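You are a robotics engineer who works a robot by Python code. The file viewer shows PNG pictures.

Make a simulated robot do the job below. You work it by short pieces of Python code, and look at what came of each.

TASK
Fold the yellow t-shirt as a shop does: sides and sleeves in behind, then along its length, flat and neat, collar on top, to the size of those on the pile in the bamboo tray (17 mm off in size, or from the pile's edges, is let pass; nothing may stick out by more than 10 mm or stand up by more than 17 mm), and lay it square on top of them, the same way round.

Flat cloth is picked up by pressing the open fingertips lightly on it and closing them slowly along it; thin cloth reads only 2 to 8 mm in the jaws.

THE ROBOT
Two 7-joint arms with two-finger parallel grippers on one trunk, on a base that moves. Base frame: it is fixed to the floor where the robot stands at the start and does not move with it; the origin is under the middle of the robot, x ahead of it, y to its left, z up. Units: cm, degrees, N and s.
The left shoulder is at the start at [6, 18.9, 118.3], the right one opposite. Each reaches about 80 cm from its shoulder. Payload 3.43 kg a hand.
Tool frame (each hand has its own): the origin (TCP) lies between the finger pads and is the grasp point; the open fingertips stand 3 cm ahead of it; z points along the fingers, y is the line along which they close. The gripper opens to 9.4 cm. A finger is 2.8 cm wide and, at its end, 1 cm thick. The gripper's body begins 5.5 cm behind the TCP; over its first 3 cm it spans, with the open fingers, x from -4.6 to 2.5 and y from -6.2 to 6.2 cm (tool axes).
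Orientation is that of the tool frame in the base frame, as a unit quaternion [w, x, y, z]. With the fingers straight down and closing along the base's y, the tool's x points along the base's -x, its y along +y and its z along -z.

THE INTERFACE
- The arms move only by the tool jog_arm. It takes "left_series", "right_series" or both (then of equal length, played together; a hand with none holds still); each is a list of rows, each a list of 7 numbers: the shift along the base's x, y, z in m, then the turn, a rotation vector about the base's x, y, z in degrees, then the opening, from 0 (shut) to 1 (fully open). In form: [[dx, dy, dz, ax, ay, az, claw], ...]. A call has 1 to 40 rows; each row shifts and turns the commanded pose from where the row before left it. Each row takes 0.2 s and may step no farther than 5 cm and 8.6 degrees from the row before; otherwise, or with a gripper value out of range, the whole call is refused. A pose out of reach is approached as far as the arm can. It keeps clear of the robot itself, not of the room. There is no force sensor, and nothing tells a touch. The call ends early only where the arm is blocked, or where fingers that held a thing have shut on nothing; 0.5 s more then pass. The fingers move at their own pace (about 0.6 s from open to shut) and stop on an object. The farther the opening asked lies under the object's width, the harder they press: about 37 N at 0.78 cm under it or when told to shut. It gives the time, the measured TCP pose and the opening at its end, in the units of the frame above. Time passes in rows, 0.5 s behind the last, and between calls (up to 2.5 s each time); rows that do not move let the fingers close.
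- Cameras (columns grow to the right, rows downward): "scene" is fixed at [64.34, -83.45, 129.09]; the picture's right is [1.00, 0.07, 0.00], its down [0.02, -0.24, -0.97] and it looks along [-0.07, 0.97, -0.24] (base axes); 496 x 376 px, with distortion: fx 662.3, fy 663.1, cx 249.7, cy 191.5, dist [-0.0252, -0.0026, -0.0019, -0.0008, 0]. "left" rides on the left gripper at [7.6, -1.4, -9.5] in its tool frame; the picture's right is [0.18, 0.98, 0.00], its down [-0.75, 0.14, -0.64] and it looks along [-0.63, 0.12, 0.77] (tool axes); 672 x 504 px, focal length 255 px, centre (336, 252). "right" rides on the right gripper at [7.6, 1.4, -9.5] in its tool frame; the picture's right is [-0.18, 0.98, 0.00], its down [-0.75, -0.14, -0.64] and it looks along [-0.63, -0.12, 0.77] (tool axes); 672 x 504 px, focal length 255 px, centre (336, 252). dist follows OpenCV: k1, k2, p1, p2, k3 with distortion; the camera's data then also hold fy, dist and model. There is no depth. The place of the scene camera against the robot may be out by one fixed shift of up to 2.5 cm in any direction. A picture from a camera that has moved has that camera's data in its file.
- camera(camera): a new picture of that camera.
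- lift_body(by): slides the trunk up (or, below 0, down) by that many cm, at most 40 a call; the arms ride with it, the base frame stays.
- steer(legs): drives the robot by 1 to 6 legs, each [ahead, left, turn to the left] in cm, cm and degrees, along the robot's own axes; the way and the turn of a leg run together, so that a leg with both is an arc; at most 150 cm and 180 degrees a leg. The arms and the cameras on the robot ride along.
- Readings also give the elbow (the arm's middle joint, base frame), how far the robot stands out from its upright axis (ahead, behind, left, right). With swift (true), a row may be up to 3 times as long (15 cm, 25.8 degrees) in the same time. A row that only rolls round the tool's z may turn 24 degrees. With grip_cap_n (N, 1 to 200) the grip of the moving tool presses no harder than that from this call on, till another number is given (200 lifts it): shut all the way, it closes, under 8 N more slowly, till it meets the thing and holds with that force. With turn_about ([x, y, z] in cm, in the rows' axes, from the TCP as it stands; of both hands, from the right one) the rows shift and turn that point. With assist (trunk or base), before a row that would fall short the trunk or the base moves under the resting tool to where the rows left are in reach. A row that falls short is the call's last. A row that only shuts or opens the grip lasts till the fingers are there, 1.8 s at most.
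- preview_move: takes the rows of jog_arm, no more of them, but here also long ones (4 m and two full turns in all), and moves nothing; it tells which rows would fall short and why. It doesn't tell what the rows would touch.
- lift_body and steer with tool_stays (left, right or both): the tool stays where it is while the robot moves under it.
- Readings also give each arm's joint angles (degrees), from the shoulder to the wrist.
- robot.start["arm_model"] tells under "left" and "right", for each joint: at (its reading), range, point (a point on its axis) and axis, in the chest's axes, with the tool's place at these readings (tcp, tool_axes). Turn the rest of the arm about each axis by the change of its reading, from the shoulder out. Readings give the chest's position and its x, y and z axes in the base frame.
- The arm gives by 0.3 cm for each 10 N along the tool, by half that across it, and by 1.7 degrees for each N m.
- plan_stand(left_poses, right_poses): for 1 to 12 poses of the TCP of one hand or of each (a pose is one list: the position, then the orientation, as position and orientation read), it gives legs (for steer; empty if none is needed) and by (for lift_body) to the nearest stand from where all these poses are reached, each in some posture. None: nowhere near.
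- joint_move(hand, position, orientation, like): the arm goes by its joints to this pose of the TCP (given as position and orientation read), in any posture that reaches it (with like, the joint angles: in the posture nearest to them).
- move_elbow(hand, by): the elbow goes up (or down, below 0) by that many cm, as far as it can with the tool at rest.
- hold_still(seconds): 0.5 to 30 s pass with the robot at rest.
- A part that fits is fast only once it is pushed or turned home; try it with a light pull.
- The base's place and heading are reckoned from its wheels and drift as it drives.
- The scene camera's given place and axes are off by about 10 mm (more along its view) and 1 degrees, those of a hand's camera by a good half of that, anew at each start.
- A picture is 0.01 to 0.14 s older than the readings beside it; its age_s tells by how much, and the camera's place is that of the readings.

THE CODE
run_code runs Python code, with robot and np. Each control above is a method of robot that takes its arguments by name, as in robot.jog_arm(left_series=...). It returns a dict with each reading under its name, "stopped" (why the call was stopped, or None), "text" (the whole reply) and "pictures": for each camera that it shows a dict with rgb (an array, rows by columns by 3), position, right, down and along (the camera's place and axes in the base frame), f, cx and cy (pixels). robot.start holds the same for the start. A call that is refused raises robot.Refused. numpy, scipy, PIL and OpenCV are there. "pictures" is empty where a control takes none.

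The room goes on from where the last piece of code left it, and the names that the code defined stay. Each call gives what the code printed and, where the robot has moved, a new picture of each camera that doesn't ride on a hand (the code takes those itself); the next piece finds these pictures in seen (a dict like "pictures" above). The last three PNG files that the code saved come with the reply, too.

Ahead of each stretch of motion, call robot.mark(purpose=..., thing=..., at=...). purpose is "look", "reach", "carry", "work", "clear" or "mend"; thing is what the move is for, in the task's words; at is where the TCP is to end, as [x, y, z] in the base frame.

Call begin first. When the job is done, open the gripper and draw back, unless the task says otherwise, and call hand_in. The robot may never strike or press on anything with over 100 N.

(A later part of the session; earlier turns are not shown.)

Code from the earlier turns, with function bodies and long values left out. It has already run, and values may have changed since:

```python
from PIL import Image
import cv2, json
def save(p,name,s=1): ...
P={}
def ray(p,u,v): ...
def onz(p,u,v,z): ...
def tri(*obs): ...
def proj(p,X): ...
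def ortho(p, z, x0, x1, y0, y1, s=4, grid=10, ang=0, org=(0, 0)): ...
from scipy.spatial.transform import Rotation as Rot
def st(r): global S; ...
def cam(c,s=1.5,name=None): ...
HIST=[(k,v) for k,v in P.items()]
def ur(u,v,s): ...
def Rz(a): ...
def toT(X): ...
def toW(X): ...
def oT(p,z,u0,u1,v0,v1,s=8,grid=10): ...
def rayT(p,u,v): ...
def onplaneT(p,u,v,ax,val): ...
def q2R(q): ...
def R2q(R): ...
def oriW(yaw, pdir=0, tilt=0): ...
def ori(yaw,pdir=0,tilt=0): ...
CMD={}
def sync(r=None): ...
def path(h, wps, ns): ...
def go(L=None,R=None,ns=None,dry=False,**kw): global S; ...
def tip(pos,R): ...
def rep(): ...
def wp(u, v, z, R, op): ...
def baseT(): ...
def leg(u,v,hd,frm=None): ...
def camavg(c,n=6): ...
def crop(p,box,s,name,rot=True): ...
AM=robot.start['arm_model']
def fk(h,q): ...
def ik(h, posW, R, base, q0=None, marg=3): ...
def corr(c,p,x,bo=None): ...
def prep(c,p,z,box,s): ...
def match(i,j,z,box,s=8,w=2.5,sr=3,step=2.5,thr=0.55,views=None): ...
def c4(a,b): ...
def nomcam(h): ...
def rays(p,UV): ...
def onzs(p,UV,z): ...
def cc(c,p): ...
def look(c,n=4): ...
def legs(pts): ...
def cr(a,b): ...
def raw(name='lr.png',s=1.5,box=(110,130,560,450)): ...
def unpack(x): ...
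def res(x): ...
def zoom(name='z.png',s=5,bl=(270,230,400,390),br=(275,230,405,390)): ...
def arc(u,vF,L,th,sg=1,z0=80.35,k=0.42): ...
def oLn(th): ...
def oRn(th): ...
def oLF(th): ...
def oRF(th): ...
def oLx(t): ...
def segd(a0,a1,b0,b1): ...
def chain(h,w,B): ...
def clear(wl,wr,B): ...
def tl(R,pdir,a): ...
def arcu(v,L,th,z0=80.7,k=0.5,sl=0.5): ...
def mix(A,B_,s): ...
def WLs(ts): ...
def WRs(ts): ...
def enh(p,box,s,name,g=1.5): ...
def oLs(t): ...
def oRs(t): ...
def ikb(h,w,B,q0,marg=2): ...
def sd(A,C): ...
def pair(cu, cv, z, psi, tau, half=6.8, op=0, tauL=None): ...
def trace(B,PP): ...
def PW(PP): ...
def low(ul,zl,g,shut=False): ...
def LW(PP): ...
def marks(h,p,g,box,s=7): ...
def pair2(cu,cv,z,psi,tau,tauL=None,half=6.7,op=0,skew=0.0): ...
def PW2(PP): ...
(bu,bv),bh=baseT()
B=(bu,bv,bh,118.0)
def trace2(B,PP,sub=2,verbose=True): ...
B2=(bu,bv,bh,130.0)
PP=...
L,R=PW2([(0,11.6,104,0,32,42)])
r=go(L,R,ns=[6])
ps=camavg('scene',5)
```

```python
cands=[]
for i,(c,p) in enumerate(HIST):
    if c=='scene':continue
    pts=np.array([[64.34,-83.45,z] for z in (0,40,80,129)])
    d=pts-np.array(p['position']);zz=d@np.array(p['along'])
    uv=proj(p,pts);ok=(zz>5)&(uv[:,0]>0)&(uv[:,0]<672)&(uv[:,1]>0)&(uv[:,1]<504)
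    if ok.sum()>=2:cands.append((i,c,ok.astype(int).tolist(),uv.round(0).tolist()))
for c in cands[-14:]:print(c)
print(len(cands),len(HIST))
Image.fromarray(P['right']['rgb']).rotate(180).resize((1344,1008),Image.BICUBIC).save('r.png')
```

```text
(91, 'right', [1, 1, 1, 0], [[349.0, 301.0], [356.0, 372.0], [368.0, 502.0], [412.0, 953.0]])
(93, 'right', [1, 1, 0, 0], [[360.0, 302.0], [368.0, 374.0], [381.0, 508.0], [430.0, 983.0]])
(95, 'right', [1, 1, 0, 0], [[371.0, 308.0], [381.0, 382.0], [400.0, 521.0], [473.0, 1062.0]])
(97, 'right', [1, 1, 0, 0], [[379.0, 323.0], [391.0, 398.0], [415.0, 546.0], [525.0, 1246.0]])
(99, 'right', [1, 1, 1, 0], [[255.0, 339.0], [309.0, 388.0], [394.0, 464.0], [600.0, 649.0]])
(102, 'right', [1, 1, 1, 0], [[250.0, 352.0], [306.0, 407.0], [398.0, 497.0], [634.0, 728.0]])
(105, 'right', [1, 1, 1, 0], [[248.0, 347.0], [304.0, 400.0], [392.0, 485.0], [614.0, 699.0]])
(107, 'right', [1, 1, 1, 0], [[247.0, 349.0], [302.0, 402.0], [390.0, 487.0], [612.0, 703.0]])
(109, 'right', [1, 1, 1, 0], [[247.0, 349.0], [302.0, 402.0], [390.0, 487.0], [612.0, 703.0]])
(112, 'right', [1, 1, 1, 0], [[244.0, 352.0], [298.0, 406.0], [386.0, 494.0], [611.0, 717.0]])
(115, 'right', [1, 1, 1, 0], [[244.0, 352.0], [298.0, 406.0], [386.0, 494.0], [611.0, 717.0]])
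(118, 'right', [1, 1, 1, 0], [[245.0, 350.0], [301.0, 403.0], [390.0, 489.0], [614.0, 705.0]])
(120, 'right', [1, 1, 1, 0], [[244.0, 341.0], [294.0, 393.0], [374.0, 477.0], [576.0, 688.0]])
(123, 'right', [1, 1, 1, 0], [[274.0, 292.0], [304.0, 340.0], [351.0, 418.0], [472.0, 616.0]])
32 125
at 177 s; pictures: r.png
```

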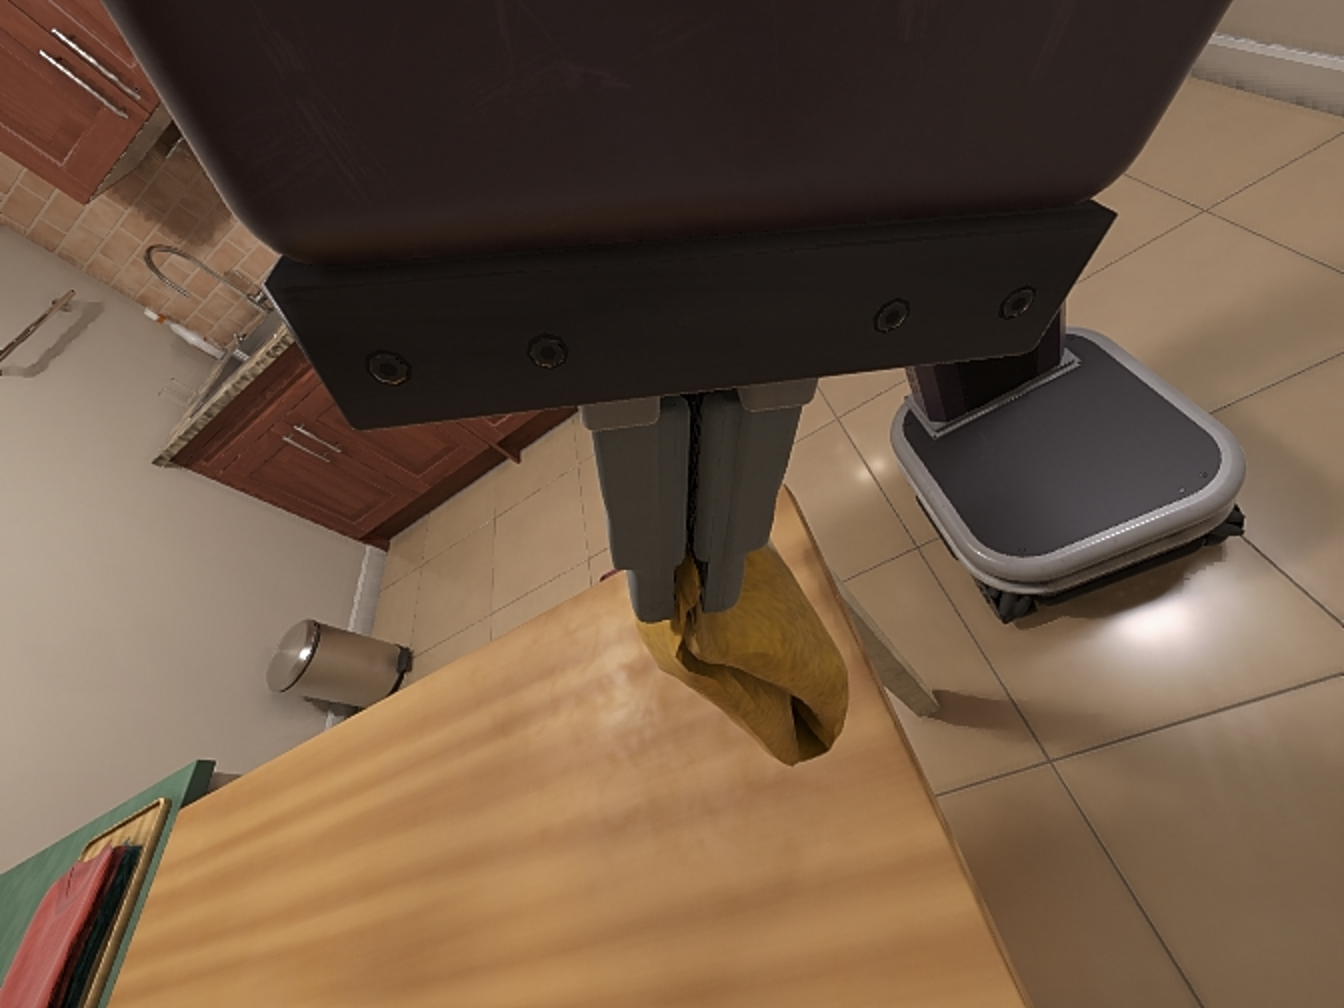

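```python
print([(c[0],c[1],c[2],c[3][3]) for c in cands])
route=[(-35,-27),(5,-91),(100,-91),(114,-45)]
def ov(i):
    c,p=HIST[i];a=p['rgb'].copy()
    def dr(X,col,r=1):
        d=X-np.array(p['position'])
        if d@np.array(p['along'])>5:
            uv=proj(p,X)
            if abs(uv).max()<2000:cv2.circle(a,(int(uv[0]),int(uv[1])),r,col,-1)
    for z in range(0,130,6):dr(np.array([64.34,-83.45,z]),(0,255,255))
    for k in range(3):
        for s in np.linspace(0,1,14):
            u,v=np.array(route[k])*(1-s)+np.array(route[k+1])*s
            for du,dv in((-21,-26),(21,-26),(21,22),(-21,22)):dr(toW([u+du,v+dv,0]),(0,255,0))
    return Image.fromarray(a).rotate(180)
ids=[c[0] for c in cands]
sel=[ids[0],ids[len(ids)//4],ids[len(ids)//2],ids[-1]]
W=Image.new('RGB',(1344,1008))
for k,i in enumerate(sel):W.paste(ov(i),((k%2)*672,(k//2)*504))
W.save('ov.png');print(sel)
```

```text
[(2, 'right', [1, 1, 1, 0], [-361.0, 639.0]), (36, 'right', [1, 1, 0, 0], [1820.0, 732.0]), (37, 'left', [1, 1, 0, 0], [-2926.0, 1076.0]), (38, 'right', [1, 1, 1, 0], [1238.0, 418.0]), (39, 'left', [1, 1, 0, 0], [-2741.0, 1059.0]), (40, 'right', [1, 1, 1, 0], [1273.0, 426.0]), (62, 'left', [1, 1, 0, 0], [-868.0, 3651.0]), (64, 'left', [1, 1, 0, 0], [-2036.0, 6592.0]), (66, 'left', [1, 1, 0, 0], [-1879.0, 6135.0]), (68, 'left', [1, 1, 0, 0], [-168.0, 1677.0]), (70, 'left', [1, 1, 1, 0], [159.0, 630.0]), (72, 'left', [1, 1, 1, 0], [161.0, 667.0]), (79, 'right', [1, 1, 1, 0], [459.0, 923.0]), (81, 'right', [1, 1, 0, 0], [471.0, 992.0]), (83, 'right', [1, 1, 0, 0], [470.0, 1003.0]), (85, 'right', [1, 1, 0, 0], [467.0, 1001.0]), (87, 'right', [1, 1, 1, 0], [433.0, 924.0]), (89, 'right', [1, 1, 1, 0], [413.0, 955.0]), (91, 'right', [1, 1, 1, 0], [412.0, 953.0]), (93, 'right', [1, 1, 0, 0], [430.0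, 983.0]), (95, 'right', [1, 1, 0, 0], [473.0, 1062.0]), (97, 'right', [1, 1, 0, 0], [525.0, 1246.0]), (99, 'right', [1, 1, 1, 0], [600.0, 649.0]), (102, 'right', [1, 1, 1, 0], [634.0, 728.0]), (105, 'right', [1, 1, 1, 0], [614.0, 699.0]), (107, 'right', [1, 1, 1, 0], [612.0, 703.0]), (109, 'right', [1, 1, 1, 0], [612.0, 703.0]), (112, 'right', [1, 1, 1, 0], [611.0, 717.0]), (115, 'right', [1, 1, 1, 0], [611.0, 717.0]), (118, 'right', [1, 1, 1, 0], [614.0, 705.0]), (120, 'right', [1, 1, 1, 0], [576.0, 688.0]), (123, 'right', [1, 1, 1, 0], [472.0, 616.0])]
[2, 66, 87, 123]
at 177 s; pictures: ov.png
```

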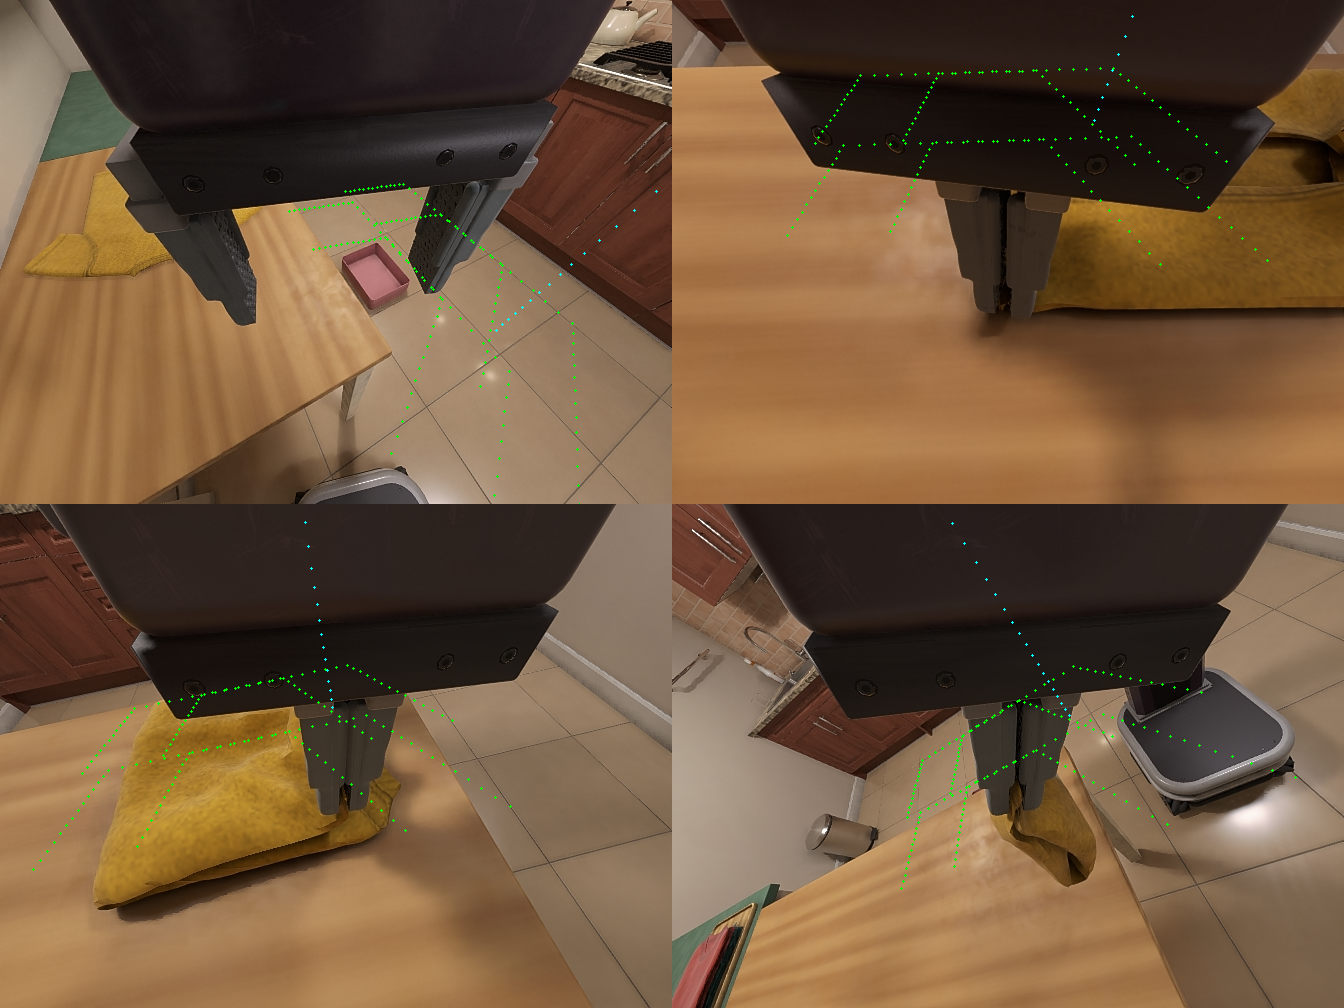

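```python
L,R=PW2([(-8,12,106,-15,20,32),(-18,13,106.5,-45,6,16),(-28,14,107,-75,0,5),(-35.4,14,107,-90,0,0)])
r=go(L,R,ns=[6,8,7,6])
print(S['chest position'],S['stands out'])
pl=look('left',3);pr=look('right',3)
raw('lr.png',1.0,(0,0,672,504))
```

```text
left tipT [-42.22  13.87 107.09] err [-0.08 -0.15  0.09] [-0.3 -0.2  0.1] w 0.7 J [-19.3, 16.1, 40.1, 91.1, 0.3, 32.8, -71.1] elb [-48.  -3. 152.]
right tipT [-28.8   13.91 107.06] err [-0.08 -0.13  0.06] [ 0.1 -0.2  0.3] w 0.67 J [-19.2, 36.6, 1.4, 116.3, -0.5, 25.6, -70.4] elb [-24.  -0. 154.]
[13.86, -43.88, 130.34] [46.0, 26.0, 27.0, 27.0]
at 184 s; pictures: scene, lr.png
```

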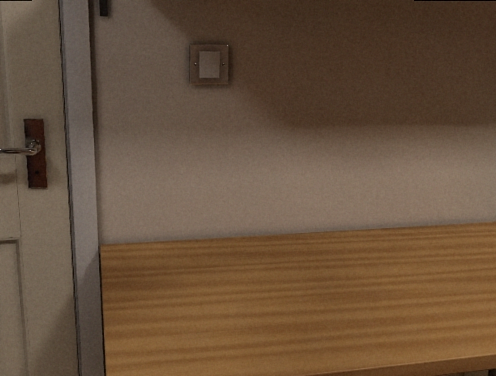

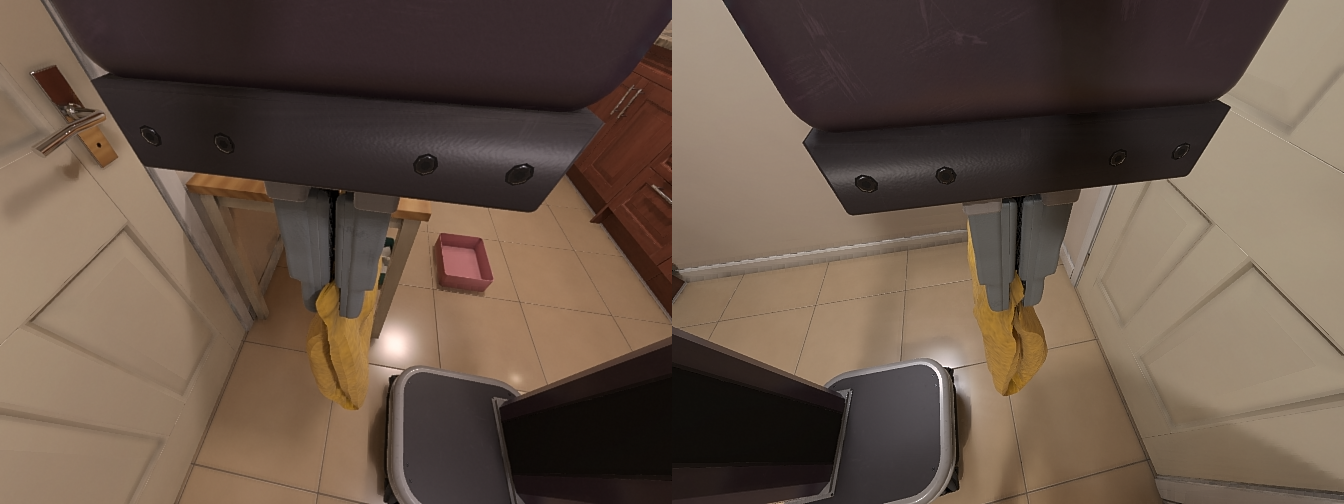

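```python
oT(pl,0,-20,160,-150,10,5,10)
im=oT(pl,0,-20,160,-150,10,5,10)
print(type(im))
(im if isinstance(im,Image.Image) else Image.fromarray(im)).save('fl.png')
c2=[]
for i,(c,p) in enumerate(HIST):
    pts=np.array([toW([114,40,z]) for z in (110,130,145,160)])
    d=pts-np.array(p['position']);zz=d@np.array(p['along'])
    uv=proj(p,pts);H,Wd=p['rgb'].shape[:2];ok=(zz>5)&(uv[:,0]>0)&(uv[:,0]<Wd)&(uv[:,1]>0)&(uv[:,1]<H)
    if ok[2]:c2.append((i,c,ok.astype(int).tolist(),uv[2].round(0).tolist()))
print(c2)
```

```text
<class 'numpy.ndarray'>
[(3, 'right', [1, 1, 1, 1], [555.0, 349.0]), (6, 'right', [1, 1, 1, 0], [468.0, 460.0]), (7, 'right', [1, 1, 1, 0], [468.0, 460.0])]
at 184 s; pictures: fl.png
```

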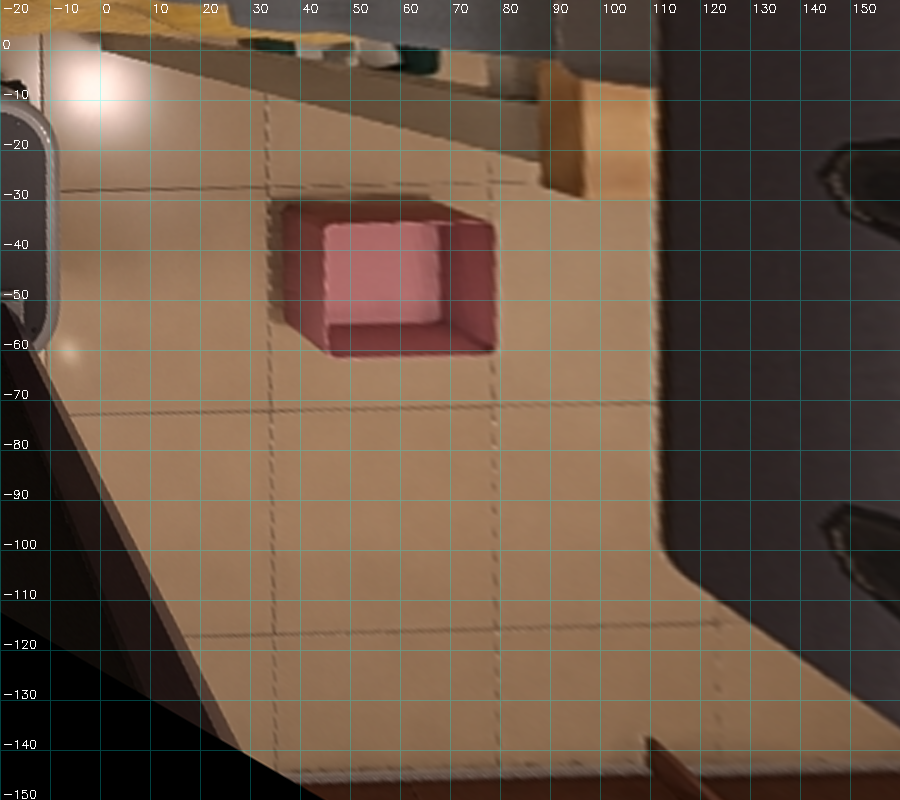

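```python
W=Image.new('RGB',(1344,504))
for k,i in enumerate((3,6)):
    c,p=HIST[i];a=p['rgb'].copy()
    for v in(-10,10,30):
        for z in range(85,170,5):
            X=toW([114,v,z]);d=X-np.array(p['position'])
            if d@np.array(p['along'])>5:
                uv=proj(p,X);cv2.circle(a,(int(uv[0]),int(uv[1])),1,(0,255,255) if z!=140 else (255,0,0),-1)
    W.paste(Image.fromarray(a).rotate(180),(k*672,0))
W.save('ov.png')
```

```text
at 184 s; pictures: ov.png
```

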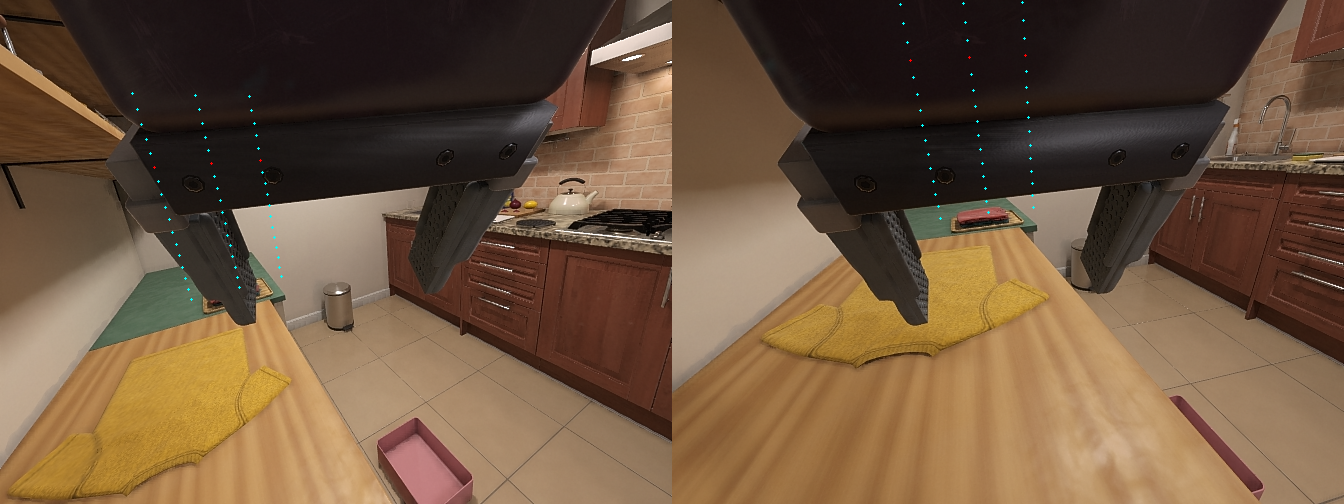

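```python
lg=legs([(4,-91,90.3),(102,-91,90.3),(117,-45,92.5)]);print(lg)
r=robot.steer(legs=lg);st(r);sync();rep();print(baseT(),r['text'][:300] if r['stopped'] else '')
pl=look('left',4);pr=look('right',4)
raw('lr.png',1.0,(0,0,672,504))
```

```text
[[-64.0818135372533, -39.08001987691316, 0.0], [-0.5131244554790926, -97.9986566402478, 0.0], [45.62258845542187, -16.120392818236837, 2.200000000000003]]
{'stopped': None, 't': 195.1, 'left_position': [146.58, 21.71, 110.16], 'left_orientation': [0.002, -0.173, 0.985, -0.002], 'left_gripper_width': 0.7, 'right_position': [159.15, 26.22, 110.18], 'right_orientation': [-0.002, 0.985, 0.175, 0.001], 'right_gripper_width': 0.67, 'robot x, y, heading': [166.54, -14.13, 110.2], 'chest position': [166.68, -14.46, 130.33]}
left tipT [111.    -5.57 107.16] err [0. 0. 0.] [0. 0. 0.] w 0.7 J [-19.4, 16.0, 40.1, 91.1, 0.3, 32.8, -71.0] elb [106. -22. 152.]
right tipT [124.35  -5.15 107.18] err [0. 0. 0.] [0. 0. 0.] w 0.67 J [-19.2, 36.4, 1.4, 116.4, -0.5, 25.6, -70.4] elb [130. -19. 154.]
(array([118.9, -45.8]), 92.2)
at 196 s; pictures: scene, lr.png
```

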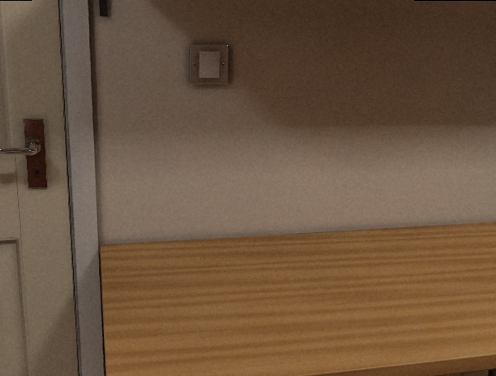

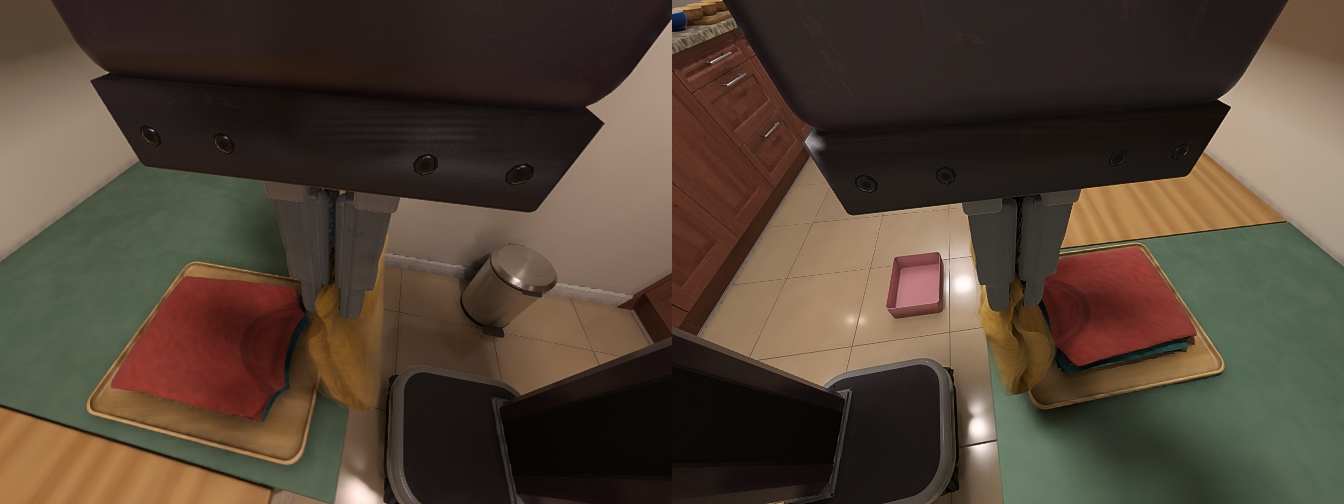

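```python
rep();print(S['t'],baseT())
pl=look('left',6);pr=look('right',6)
PL0,PR0=pl,pr
a=oT(pl,84.3,98,132,-6,32,20,2);b=oT(pr,84.3,98,132,-6,32,20,2)
Image.fromarray(np.hstack([a,b])).save('o.png')
crop(pl,(80,240,400,480),4,'l.png');crop(pr,(280,220,600,460),4,'r.png')
```

```text
left tipT [111.    -5.57 107.16] err [0. 0. 0.] [0. 0. 0.] w 0.7 J [-19.4, 16.0, 40.1, 91.1, 0.3, 32.8, -71.0] elb [106. -22. 152.]
right tipT [124.35  -5.15 107.18] err [0. 0. 0.] [0. 0. 0.] w 0.67 J [-19.2, 36.4, 1.4, 116.4, -0.5, 25.6, -70.4] elb [130. -19. 154.]
195.1 (array([118.9, -45.8]), 92.2)
at 197 s; pictures: o.png, l.png, r.png
```

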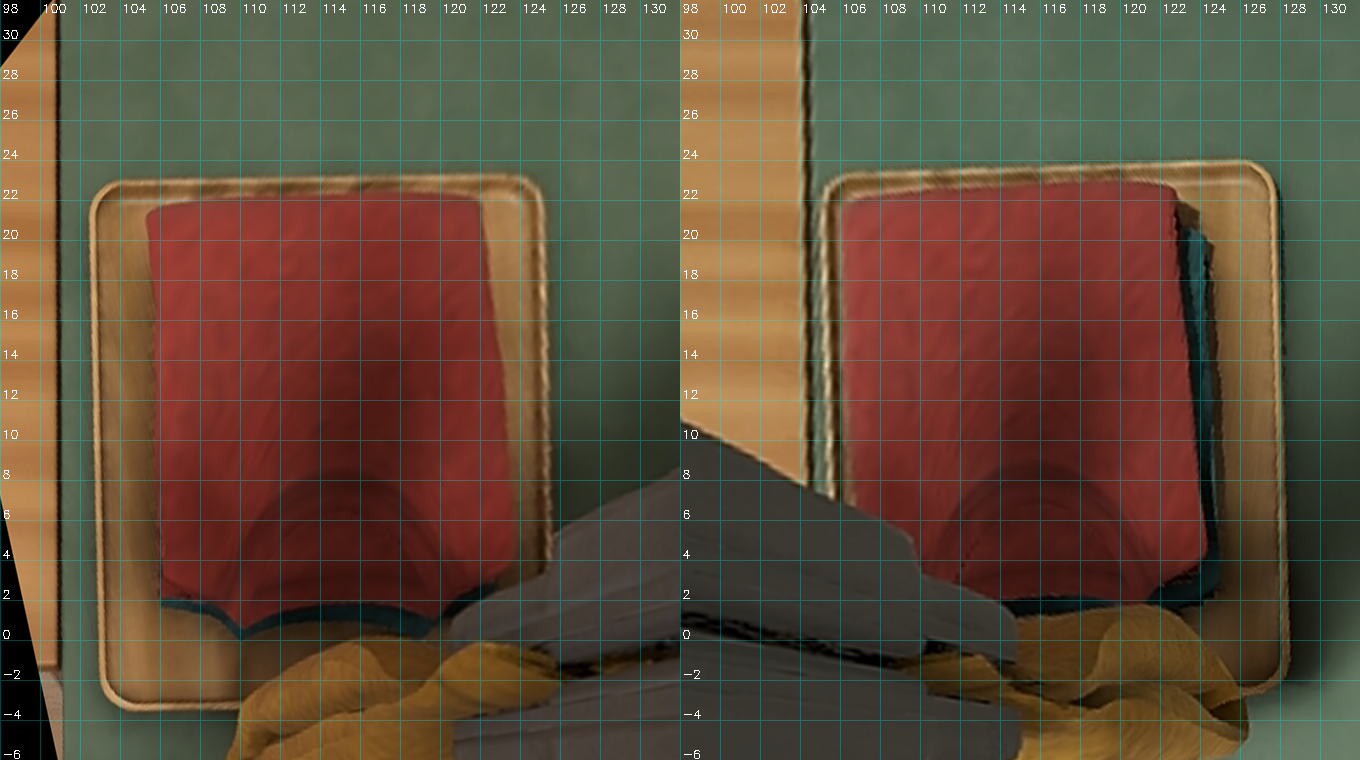

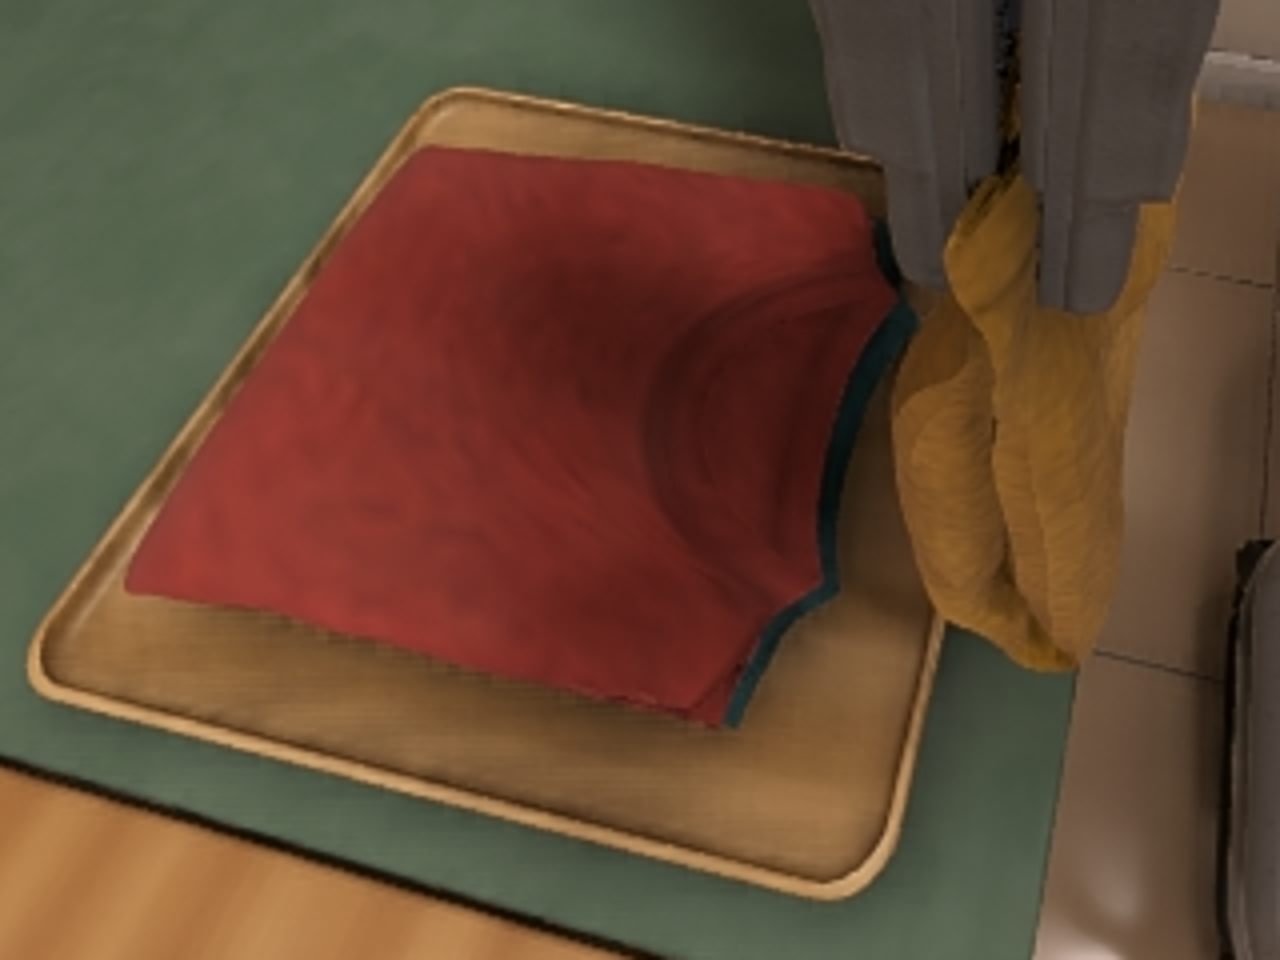

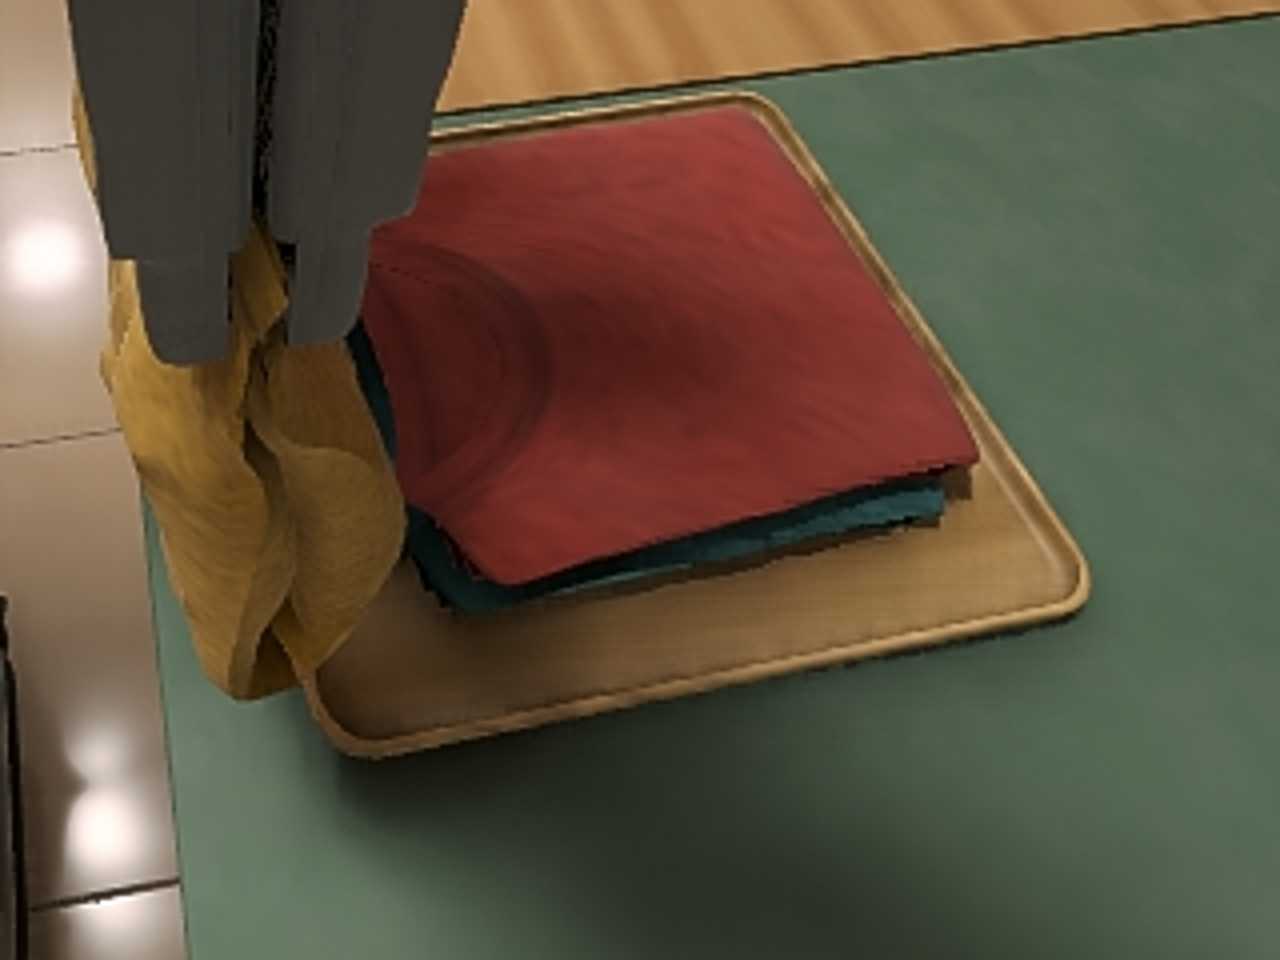

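```python
def pxl(x,y,box,s): return 671-(box[0]+x/s-0.5),503-(box[1]+y/s-0.5)
bl=(80,240);br=(280,220)
pairs={'far-left':((127,588),(738,106)),'far-right':((425,148),(979,459)),'shoulder R':((856,196),(508,586)),'neck tip R':((897,290),(408,502)),'collar apex':((643,425),(551,355)),'tray far-left':((32,675),(757,94)),'tray far-right':((452,89),(1090,596))}
for k,(a,b) in pairs.items():
    x,e=tri((pl,*pxl(*a,bl,4)),(pr,*pxl(*b,br,4)));print(k,toT(x).round(2),e)
print(toT(pl['position']).round(1),toT(pr['position']).round(1))
ims=[]
for z in(80.0,81.3,83.4):
    a=oT(pl,z,98,132,-6,32,13,2);b=oT(pr,z,98,132,-6,32,13,2);ims.append((a.astype(float)/2+b/2).astype(np.uint8))
Image.fromarray(np.hstack(ims)).save('o.png')
```

```text
far-left [105.41  22.03  83.52] [0.11, 0.11]
far-right [122.47  22.99  83.35] [0.26, 0.26]
shoulder R [124.18   4.53  83.39] [0.24, 0.24]
neck tip R [120.79   1.92  82.85] [0.36, 0.36]
collar apex [114.68  10.4   79.74] [0.28, 0.28]
tray far-left [102.69  25.53  80.6 ] [0.2, 0.2]
tray far-right [127.02  25.78  80.94] [0.34, 0.34]
[103.9  -6.7 119.1] [132.1  -6.4 119.9]
at 197 s; pictures: o.png
```

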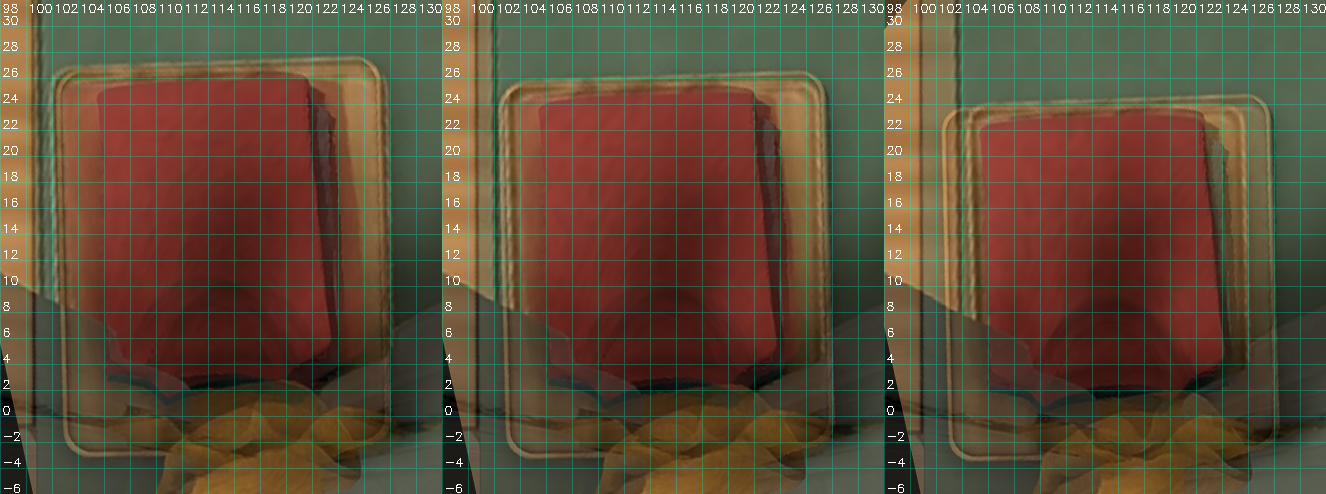

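```python
for uu in(108.3,108.8,109.3):print('L corner',onplaneT(pl,*pxl(1055,668,bl,4),0,uu))
for uu in(126.2,126.7,127.2):print('R corner',onplaneT(pr,*pxl(245,698,br,4),0,uu))
sc=[p for c,p in HIST if c=='scene']
p=sc[-1]
print('scene hang: tip',onplaneT(p,20+325/4,120+360/4,1,3.5),'bottom',onplaneT(p,20+480/4,120+825/4,1,2.6))
p=sc[-2]
print('scene 6cm: tip',onplaneT(p,40+420/5,230+475/5,1,3.5),'fold',onplaneT(p,40+992/5,230+625/5,1,2.6))
p=sc[-3]
print('scene flat: low tip',onplaneT(p,345/3,1100/3,1,3.5),'fold',onplaneT(p,727/3,1065/3,1,2.6))
PO=np.array([115.35,1.4]);PH=93.5
PF=np.array([np.cos(np.radians(PH)),np.sin(np.radians(PH))]);PN=np.array([PF[1],-PF[0]])
def lay(s,z,tau,w=0,op=0,half=6.7,dpsi=0):
    c=PO+PF*s+PN*w
    return pair2(c[0],c[1],z,PH-180+dpsi,-tau,None,half,op)
def LY(PP):
    W=[lay(*p) for p in PP];return [w[0] for w in W],[w[1] for w in W]
def trace3(B,PP):
    ql=S['left_joint angles'];qr=S['right_joint angles']
    for p in PP:
        wl,wr=lay(*p);el,ql,A=ikb('left',wl,B,ql);er,qr,C=ikb('right',wr,B,qr)
        print('  ',p,round(el,2),round(er,2),round(sd(A,C),1),ql.round(0).astype(int).tolist(),qr.round(0).astype(int).tolist(),A[2].round(0),A[-2].round(0))
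(bu,bv),bh=baseT()
PP=[(-6,107,0),(2,107,8),(10,106.5,15),(17,106,18),(21,105,20),(20,102,22),(16,99,28),(11,95,38),(6,90,48),(3,86.5,56),(2.2,85,60),(-3,85.5,60),(-8,90,55)]
for zc in(130.3,118):
    print(zc);trace3((bu,bv,bh,zc),PP)
```

```text
L corner [108.3  -6.9  91.5]
L corner [108.8  -6.9  88.3]
L corner [109.3  -6.9  85.2]
R corner [126.2  -4.6  83.5]
R corner [126.7  -4.7  86.6]
R corner [127.2  -4.9  89.7]
scene hang: tip [  1.4   3.5 106.1] bottom [ 5.6  2.6 89.8]
scene 6cm: tip [ 3.5  3.5 89.8] fold [19.1  2.6 83.8]
scene flat: low tip [ 2.   3.5 83.8] fold [19.7  2.6 83.8]
130.3
   (-6, 107, 0) 0.0 0.0 13.4 [-17, 16, 41, 92, 0, 32, -72] [-21, 39, 1, 113, 0, 28, -70] [105. -22. 152.] [109.  -5. 124.]
   (2, 107, 8) 0.0 0.0 13.4 [-15, 24, 37, 81, -4, 30, -71] [-19, 45, -2, 103, -6, 26, -67] [105. -19. 150.] [109.   1. 123.]
   (10, 106.5, 15) 0.0 0.0 13.4 [-13, 35, 32, 69, -7, 30, -70] [-17, 54, -5, 89, -9, 27, -66] [105. -16. 146.] [108.   7. 122.]
   (17, 106, 18) 0.0 0.0 13.4 [-11, 50, 24, 54, -7, 36, -73] [-16, 66, -9, 71, -8, 35, -70] [104. -13. 142.] [108.  13. 122.]
   (21, 105, 20) 0.0 0.0 13.4 [-11, 61, 17, 43, -6, 40, -74] [-15, 76, -11, 56, -7, 40, -72] [104. -11. 138.] [108.  16. 121.]
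   (20, 102, 22) 0.0 0.0 13.4 [-11, 59, 22, 47, -9, 31, -71] [-15, 75, -8, 62, -10, 31, -68] [104. -11. 138.] [108.  15. 117.]
   (16, 99, 28) 0.0 0.0 13.4 [-13, 45, 45, 49, -26, 15, -52] [-17, 57, 19, 67, -37, 12, -40] [105. -14. 138.] [108.   9. 114.]
   (11, 95, 38) 0.0 0.0 13.4 [-15, 31, 93, 17, -77, 10, 0] [-20, 34, 86, 21, -78, 12, 3] [104. -22. 132.] [109.   2. 108.]
   (6, 90, 48) 0.0 0.0 13.4 [-20, 37, 93, 31, -149, 31, 77] [-25, 39, 93, 25, -142, 28, 71] [106. -22. 130.] [109.  -5. 101.]
   (3, 86.5, 56) 0.0 0.0 13.4 [-23, 50, 93, 27, -152, 47, 84] [-29, 52, 93, 21, -147, 44, 81] [107. -23. 126.] [109. -10.  96.]
   (2.2, 85, 60) 0.0 0.0 13.4 [-25, 59, 92, 22, -151, 53, 86] [-30, 60, 91, 18, -147, 50, 83] [107. -24. 123.] [109. -11.  93.]
   (-3, 85.5, 60) 3.0 1.99 11.2 [-31, 53, 93, 31, -145, 53, 87] [-36, 55, 93, 27, -142, 53, 86] [109. -24. 125.] [111. -14.  94.]
   (-8, 90, 55) 3.39 2.44 8.9 [-38, 31, 93, 61, -141, 53, 92] [-43, 32, 93, 57, -138, 53, 91] [111. -25. 132.] [111. -18. 101.]
118
   (-6, 107, 0) 0.0 0.0 13.4 [-17, 5, 31, 93, 0, 51, -72] [-21, 26, -7, 112, 0, 48, -70] [103. -28. 145.] [109.  -5. 124.]
   (2, 107, 8) 0.0 0.0 13.4 [-15, 14, 29, 82, -3, 48, -72] [-19, 34, -8, 101, -3, 45, -70] [104. -24. 143.] [109.   1. 123.]
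   (10, 106.5, 15) 0.0 0.0 13.4 [-13, 25, 25, 70, -5, 45, -73] [-17, 44, -10, 88, -6, 44, -70] [104. -20. 140.] [108.   7. 122.]
   (17, 106, 18) 0.0 0.0 13.4 [-11, 41, 18, 54, -5, 50, -75] [-16, 57, -13, 68, -6, 50, -73] [104. -15. 136.] [108.  13. 122.]
   (21, 105, 20) 0.0 0.33 13.4 [-11, 53, 10, 45, -5, 53, -76] [-15, 65, -12, 55, -6, 53, -74] [104. -13. 132.] [108.  16. 121.]
   (20, 102, 22) 0.0 0.0 13.4 [-11, 48, 16, 52, -7, 43, -74] [-15, 62, -9, 63, -8, 43, -72] [104. -13. 132.] [108.  15. 117.]
   (16, 99, 28) 0.0 0.0 13.4 [-12, 34, 31, 67, -17, 22, -62] [-17, 50, 0, 83, -21, 21, -57] [104. -16. 135.] [108.   9. 114.]
   (11, 95, 38) 0.0 0.01 13.4 [-15, 6, 86, 43, -49, 13, -28] [-20, 17, 63, 61, -80, 12, 4] [104. -24. 130.] [109.   2. 108.]
   (6, 90, 48) 0.0 0.0 13.4 [-20, 4, 93, 56, -141, 25, 68] [-25, 7, 93, 51, -133, 24, 61] [105. -25. 128.] [109.  -5. 101.]
   (3, 86.5, 56) 0.0 0.0 13.4 [-23, 14, 93, 61, -151, 45, 83] [-29, 16, 93, 56, -146, 43, 80] [106. -24. 125.] [109. -10.  96.]
   (2.2, 85, 60) 0.26 0.0 13.3 [-25, 21, 93, 59, -151, 53, 86] [-30, 22, 93, 54, -148, 51, 84] [107. -23. 123.] [109. -11.  93.]
   (-3, 85.5, 60) 2.56 1.77 12.0 [-31, 13, 93, 71, -146, 53, 87] [-36, 15, 93, 67, -143, 53, 86] [108. -25. 126.] [110. -15.  95.]
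   (-8, 90, 55) 0.8 0.1 13.1 [-38, -6, 93, 92, -140, 53, 89] [-43, -3, 93, 88, -137, 53, 88] [108. -29. 131.] [110. -20. 100.]
at 197 s; pictures: none, as the robot has not moved
```

```python
def lay2(s,z,tau,k=1.0,w=0,op=0,half=6.7,dpsi=0):
    c=PO+PF*s+PN*w;psi=PH+dpsi
    f=np.array([np.cos(np.radians(psi)),np.sin(np.radians(psi))]);n=np.array([f[1],-f[0]])
    ch=toT(S['chest position'])[:2];hb=np.radians(baseT()[1]);fb=np.array([np.cos(hb),np.sin(hb)]);nb=np.array([fb[1],-fb[0]])
    out=[]
    for sg,yaw in((-1,psi-90),(1,psi+90)):
        t=c+sg*half*n;sh=ch+6*fb+sg*18.9*nb;d=t-sh
        al=np.arctan2(-sg*d@n,d@f);tw=k*np.arctan(np.sin(np.radians(tau))*np.tan(al))
        R=ori(yaw,psi,tau)*Rot.from_rotvec([0,-tw,0])
        out.append(wp(t[0],t[1],z,R,op))
    return out
def LY(PP):
    W=[lay2(*p) for p in PP];return [w[0] for w in W],[w[1] for w in W]
def trace3(PP,sub=2,zc=None):
    (bu,bv),bh=baseT();ch=toT(S['chest position']);B=(ch[0],ch[1],bh,zc or ch[2])
    ql=S['left_joint angles'];qr=S['right_joint angles']
    PP=np.array(PP,float);Q=[PP[0]]
    for i in range(len(PP)-1):
        for k in range(1,sub+1):Q.append(PP[i]+(PP[i+1]-PP[i])*k/sub)
    for p in Q:
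        wl,wr=lay2(*p);el,ql,A=ikb('left',wl,B,ql);er,qr,C=ikb('right',wr,B,qr)
        tw=[round(float(np.degrees(np.arcsin(abs(toT(w[0]+w[1].apply([0,0,1]))[:2]@PN-toT(w[0])[:2]@PN)))),0) for w in(wl,wr)]
        print(p.round(1).tolist(),round(el,2),round(er,2),ql.round(0).astype(int).tolist(),qr.round(0).astype(int).tolist(),tw)
print(np.degrees((lay2(-7,107,0)[0][1]*CMD['left'][1].inv()).as_rotvec()).round(1),np.degrees((lay2(-7,107,0)[1][1]*CMD['right'][1].inv()).as_rotvec()).round(1))
PP=[(-7,107,0,1),(8,106,12,1),(19.5,103.5,18,1),(18.5,100,20,1),(15,97,25,1),(10,93,34,1),(6,89,44,.7),(3.3,85.5,52,.3),(-2,85.5,52,.3),(-5,92,45,.3)]
trace3(PP)
```

```text
[0.2 0.3 1.6] [-0.2  0.1  1.4]
[-7.0, 107.0, 0.0, 1.0] 0.0 0.0 [-17, 15, 41, 93, 0, 31, -72] [-22, 38, 1, 115, 0, 27, -70] [0.0, 0.0]
[0.5, 106.5, 6.0, 1.0] 0.0 0.0 [-14, 24, 38, 82, 0, 30, -75] [-18, 45, -1, 104, 0, 26, -73] [2.0, 2.0]
[8.0, 106.0, 12.0, 1.0] 0.0 0.0 [-12, 34, 33, 71, 0, 30, -78] [-16, 53, -4, 91, 0, 27, -76] [3.0, 3.0]
[13.8, 104.8, 15.0, 1.0] 0.0 0.0 [-10, 46, 27, 59, 0, 33, -79] [-14, 63, -7, 77, 0, 31, -77] [3.0, 3.0]
[19.5, 103.5, 18.0, 1.0] 0.0 0.0 [-9, 61, 18, 45, 0, 38, -80] [-13, 76, -10, 59, 0, 38, -79] [3.0, 4.0]
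[19.0, 101.8, 19.0, 1.0] 0.0 0.0 [-9, 60, 21, 46, 0, 34, -80] [-13, 75, -9, 62, 0, 33, -79] [4.0, 4.0]
[18.5, 100.0, 20.0, 1.0] 0.0 0.0 [-9, 60, 23, 48, 0, 29, -80] [-13, 75, -8, 64, 0, 28, -79] [4.0, 4.0]
[16.8, 98.5, 22.5, 1.0] 0.0 0.0 [-10, 55, 29, 53, 0, 20, -80] [-14, 71, -4, 72, 0, 18, -78] [4.0, 5.0]
[15.0, 97.0, 25.0, 1.0] 0.0 0.0 [-10, 52, 34, 58, 1, 11, -80] [-14, 69, -1, 79, 0, 8, -78] [5.0, 5.0]
[12.5, 95.0, 29.5, 1.0] 0.0 0.0 [-11, 48, 40, 64, -2, -3, -77] [-15, 66, 4, 87, 0, -7, -79] [6.0, 7.0]
[10.0, 93.0, 34.0, 1.0] 0.0 0.0 [-11, 47, 47, 68, 0, -16, -79] [-15, 66, 9, 92, 0, -21, -79] [7.0, 8.0]
[8.0, 91.0, 39.0, 0.8] 0.0 0.0 [-12, 48, 52, 69, 3, -28, -82] [-17, 68, 13, 94, 4, -34, -81] [7.0, 8.0]
[6.0, 89.0, 44.0, 0.7] 0.0 0.0 [-14, 51, 56, 68, 6, -39, -84] [-19, 71, 16, 95, 7, -46, -82] [7.0, 7.0]
[4.6, 87.2, 48.0, 0.5] 0.0 0.0 [-16, 55, 58, 66, 11, -47, -85] [-21, 75, 18, 93, 11, -55, -83] [5.0, 6.0]
[3.3, 85.5, 52.0, 0.3] 0.0 0.0 [-19, 61, 59, 62, 16, -55, -86] [-24, 80, 20, 91, 16, -62, -83] [3.0, 4.0]
[0.6, 85.5, 52.0, 0.3] 0.0 0.0 [-21, 59, 63, 65, 17, -59, -85] [-26, 79, 22, 94, 17, -66, -81] [4.0, 4.0]
[-2.0, 85.5, 52.0, 0.3] 0.0 0.0 [-24, 58, 66, 67, 18, -62, -83] [-29, 78, 25, 96, 18, -70, -79] [4.0, 4.0]
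[-3.5, 88.8, 48.5, 0.3] 0.0 0.0 [-24, 47, 67, 78, 18, -60, -82] [-29, 70, 26, 105, 18, -68, -78] [4.0, 4.0]
[-5.0, 92.0, 45.0, 0.3] 0.0 0.0 [-25, 37, 67, 87, 18, -56, -81] [-30, 62, 25, 114, 18, -65, -77] [4.0, 4.0]
at 197 s; pictures: none, as the robot has not moved
```

```python
robot.mark(purpose='carry',thing='folded yellow t-shirt onto the pile in the bamboo tray',at=[float(x) for x in lay2(3,85.5,52,.3)[0][0]])
L,R=LY([(7,107,11,1),(19.3,104.3,18,1)])
r=go(L,R,ns=[7,9])
robot.hold_still(seconds=0.5)
pl=look('left',5);pr=look('right',5)
PL1,PR1=pl,pr
raw('lr.png',1.5,(110,160,560,500))
a=oT(pl,83.5,98,132,-6,32,20,2);b=oT(pr,83.5,98,132,-6,32,20,2)
Image.fromarray(np.hstack([a,b])).save('o.png')
```

```text
left tipT [107.53  20.5  104.17] err [-0.02  0.25 -0.13] [-0.   0.2  0.2] w 0.7 J [-9.2, 57.5, 20.2, 46.1, -0.3, 37.8, -79.5] elb [104. -11. 139.]
right tipT [120.99  21.24 104.11] err [ 0.07  0.21 -0.19] [-0.2 -0.1 -0.1] w 0.67 J [-13.5, 72.6, -8.4, 59.9, -0.2, 37.6, -78.4] elb [129. -10. 139.]
at 201 s; pictures: scene, lr.png, o.png
```

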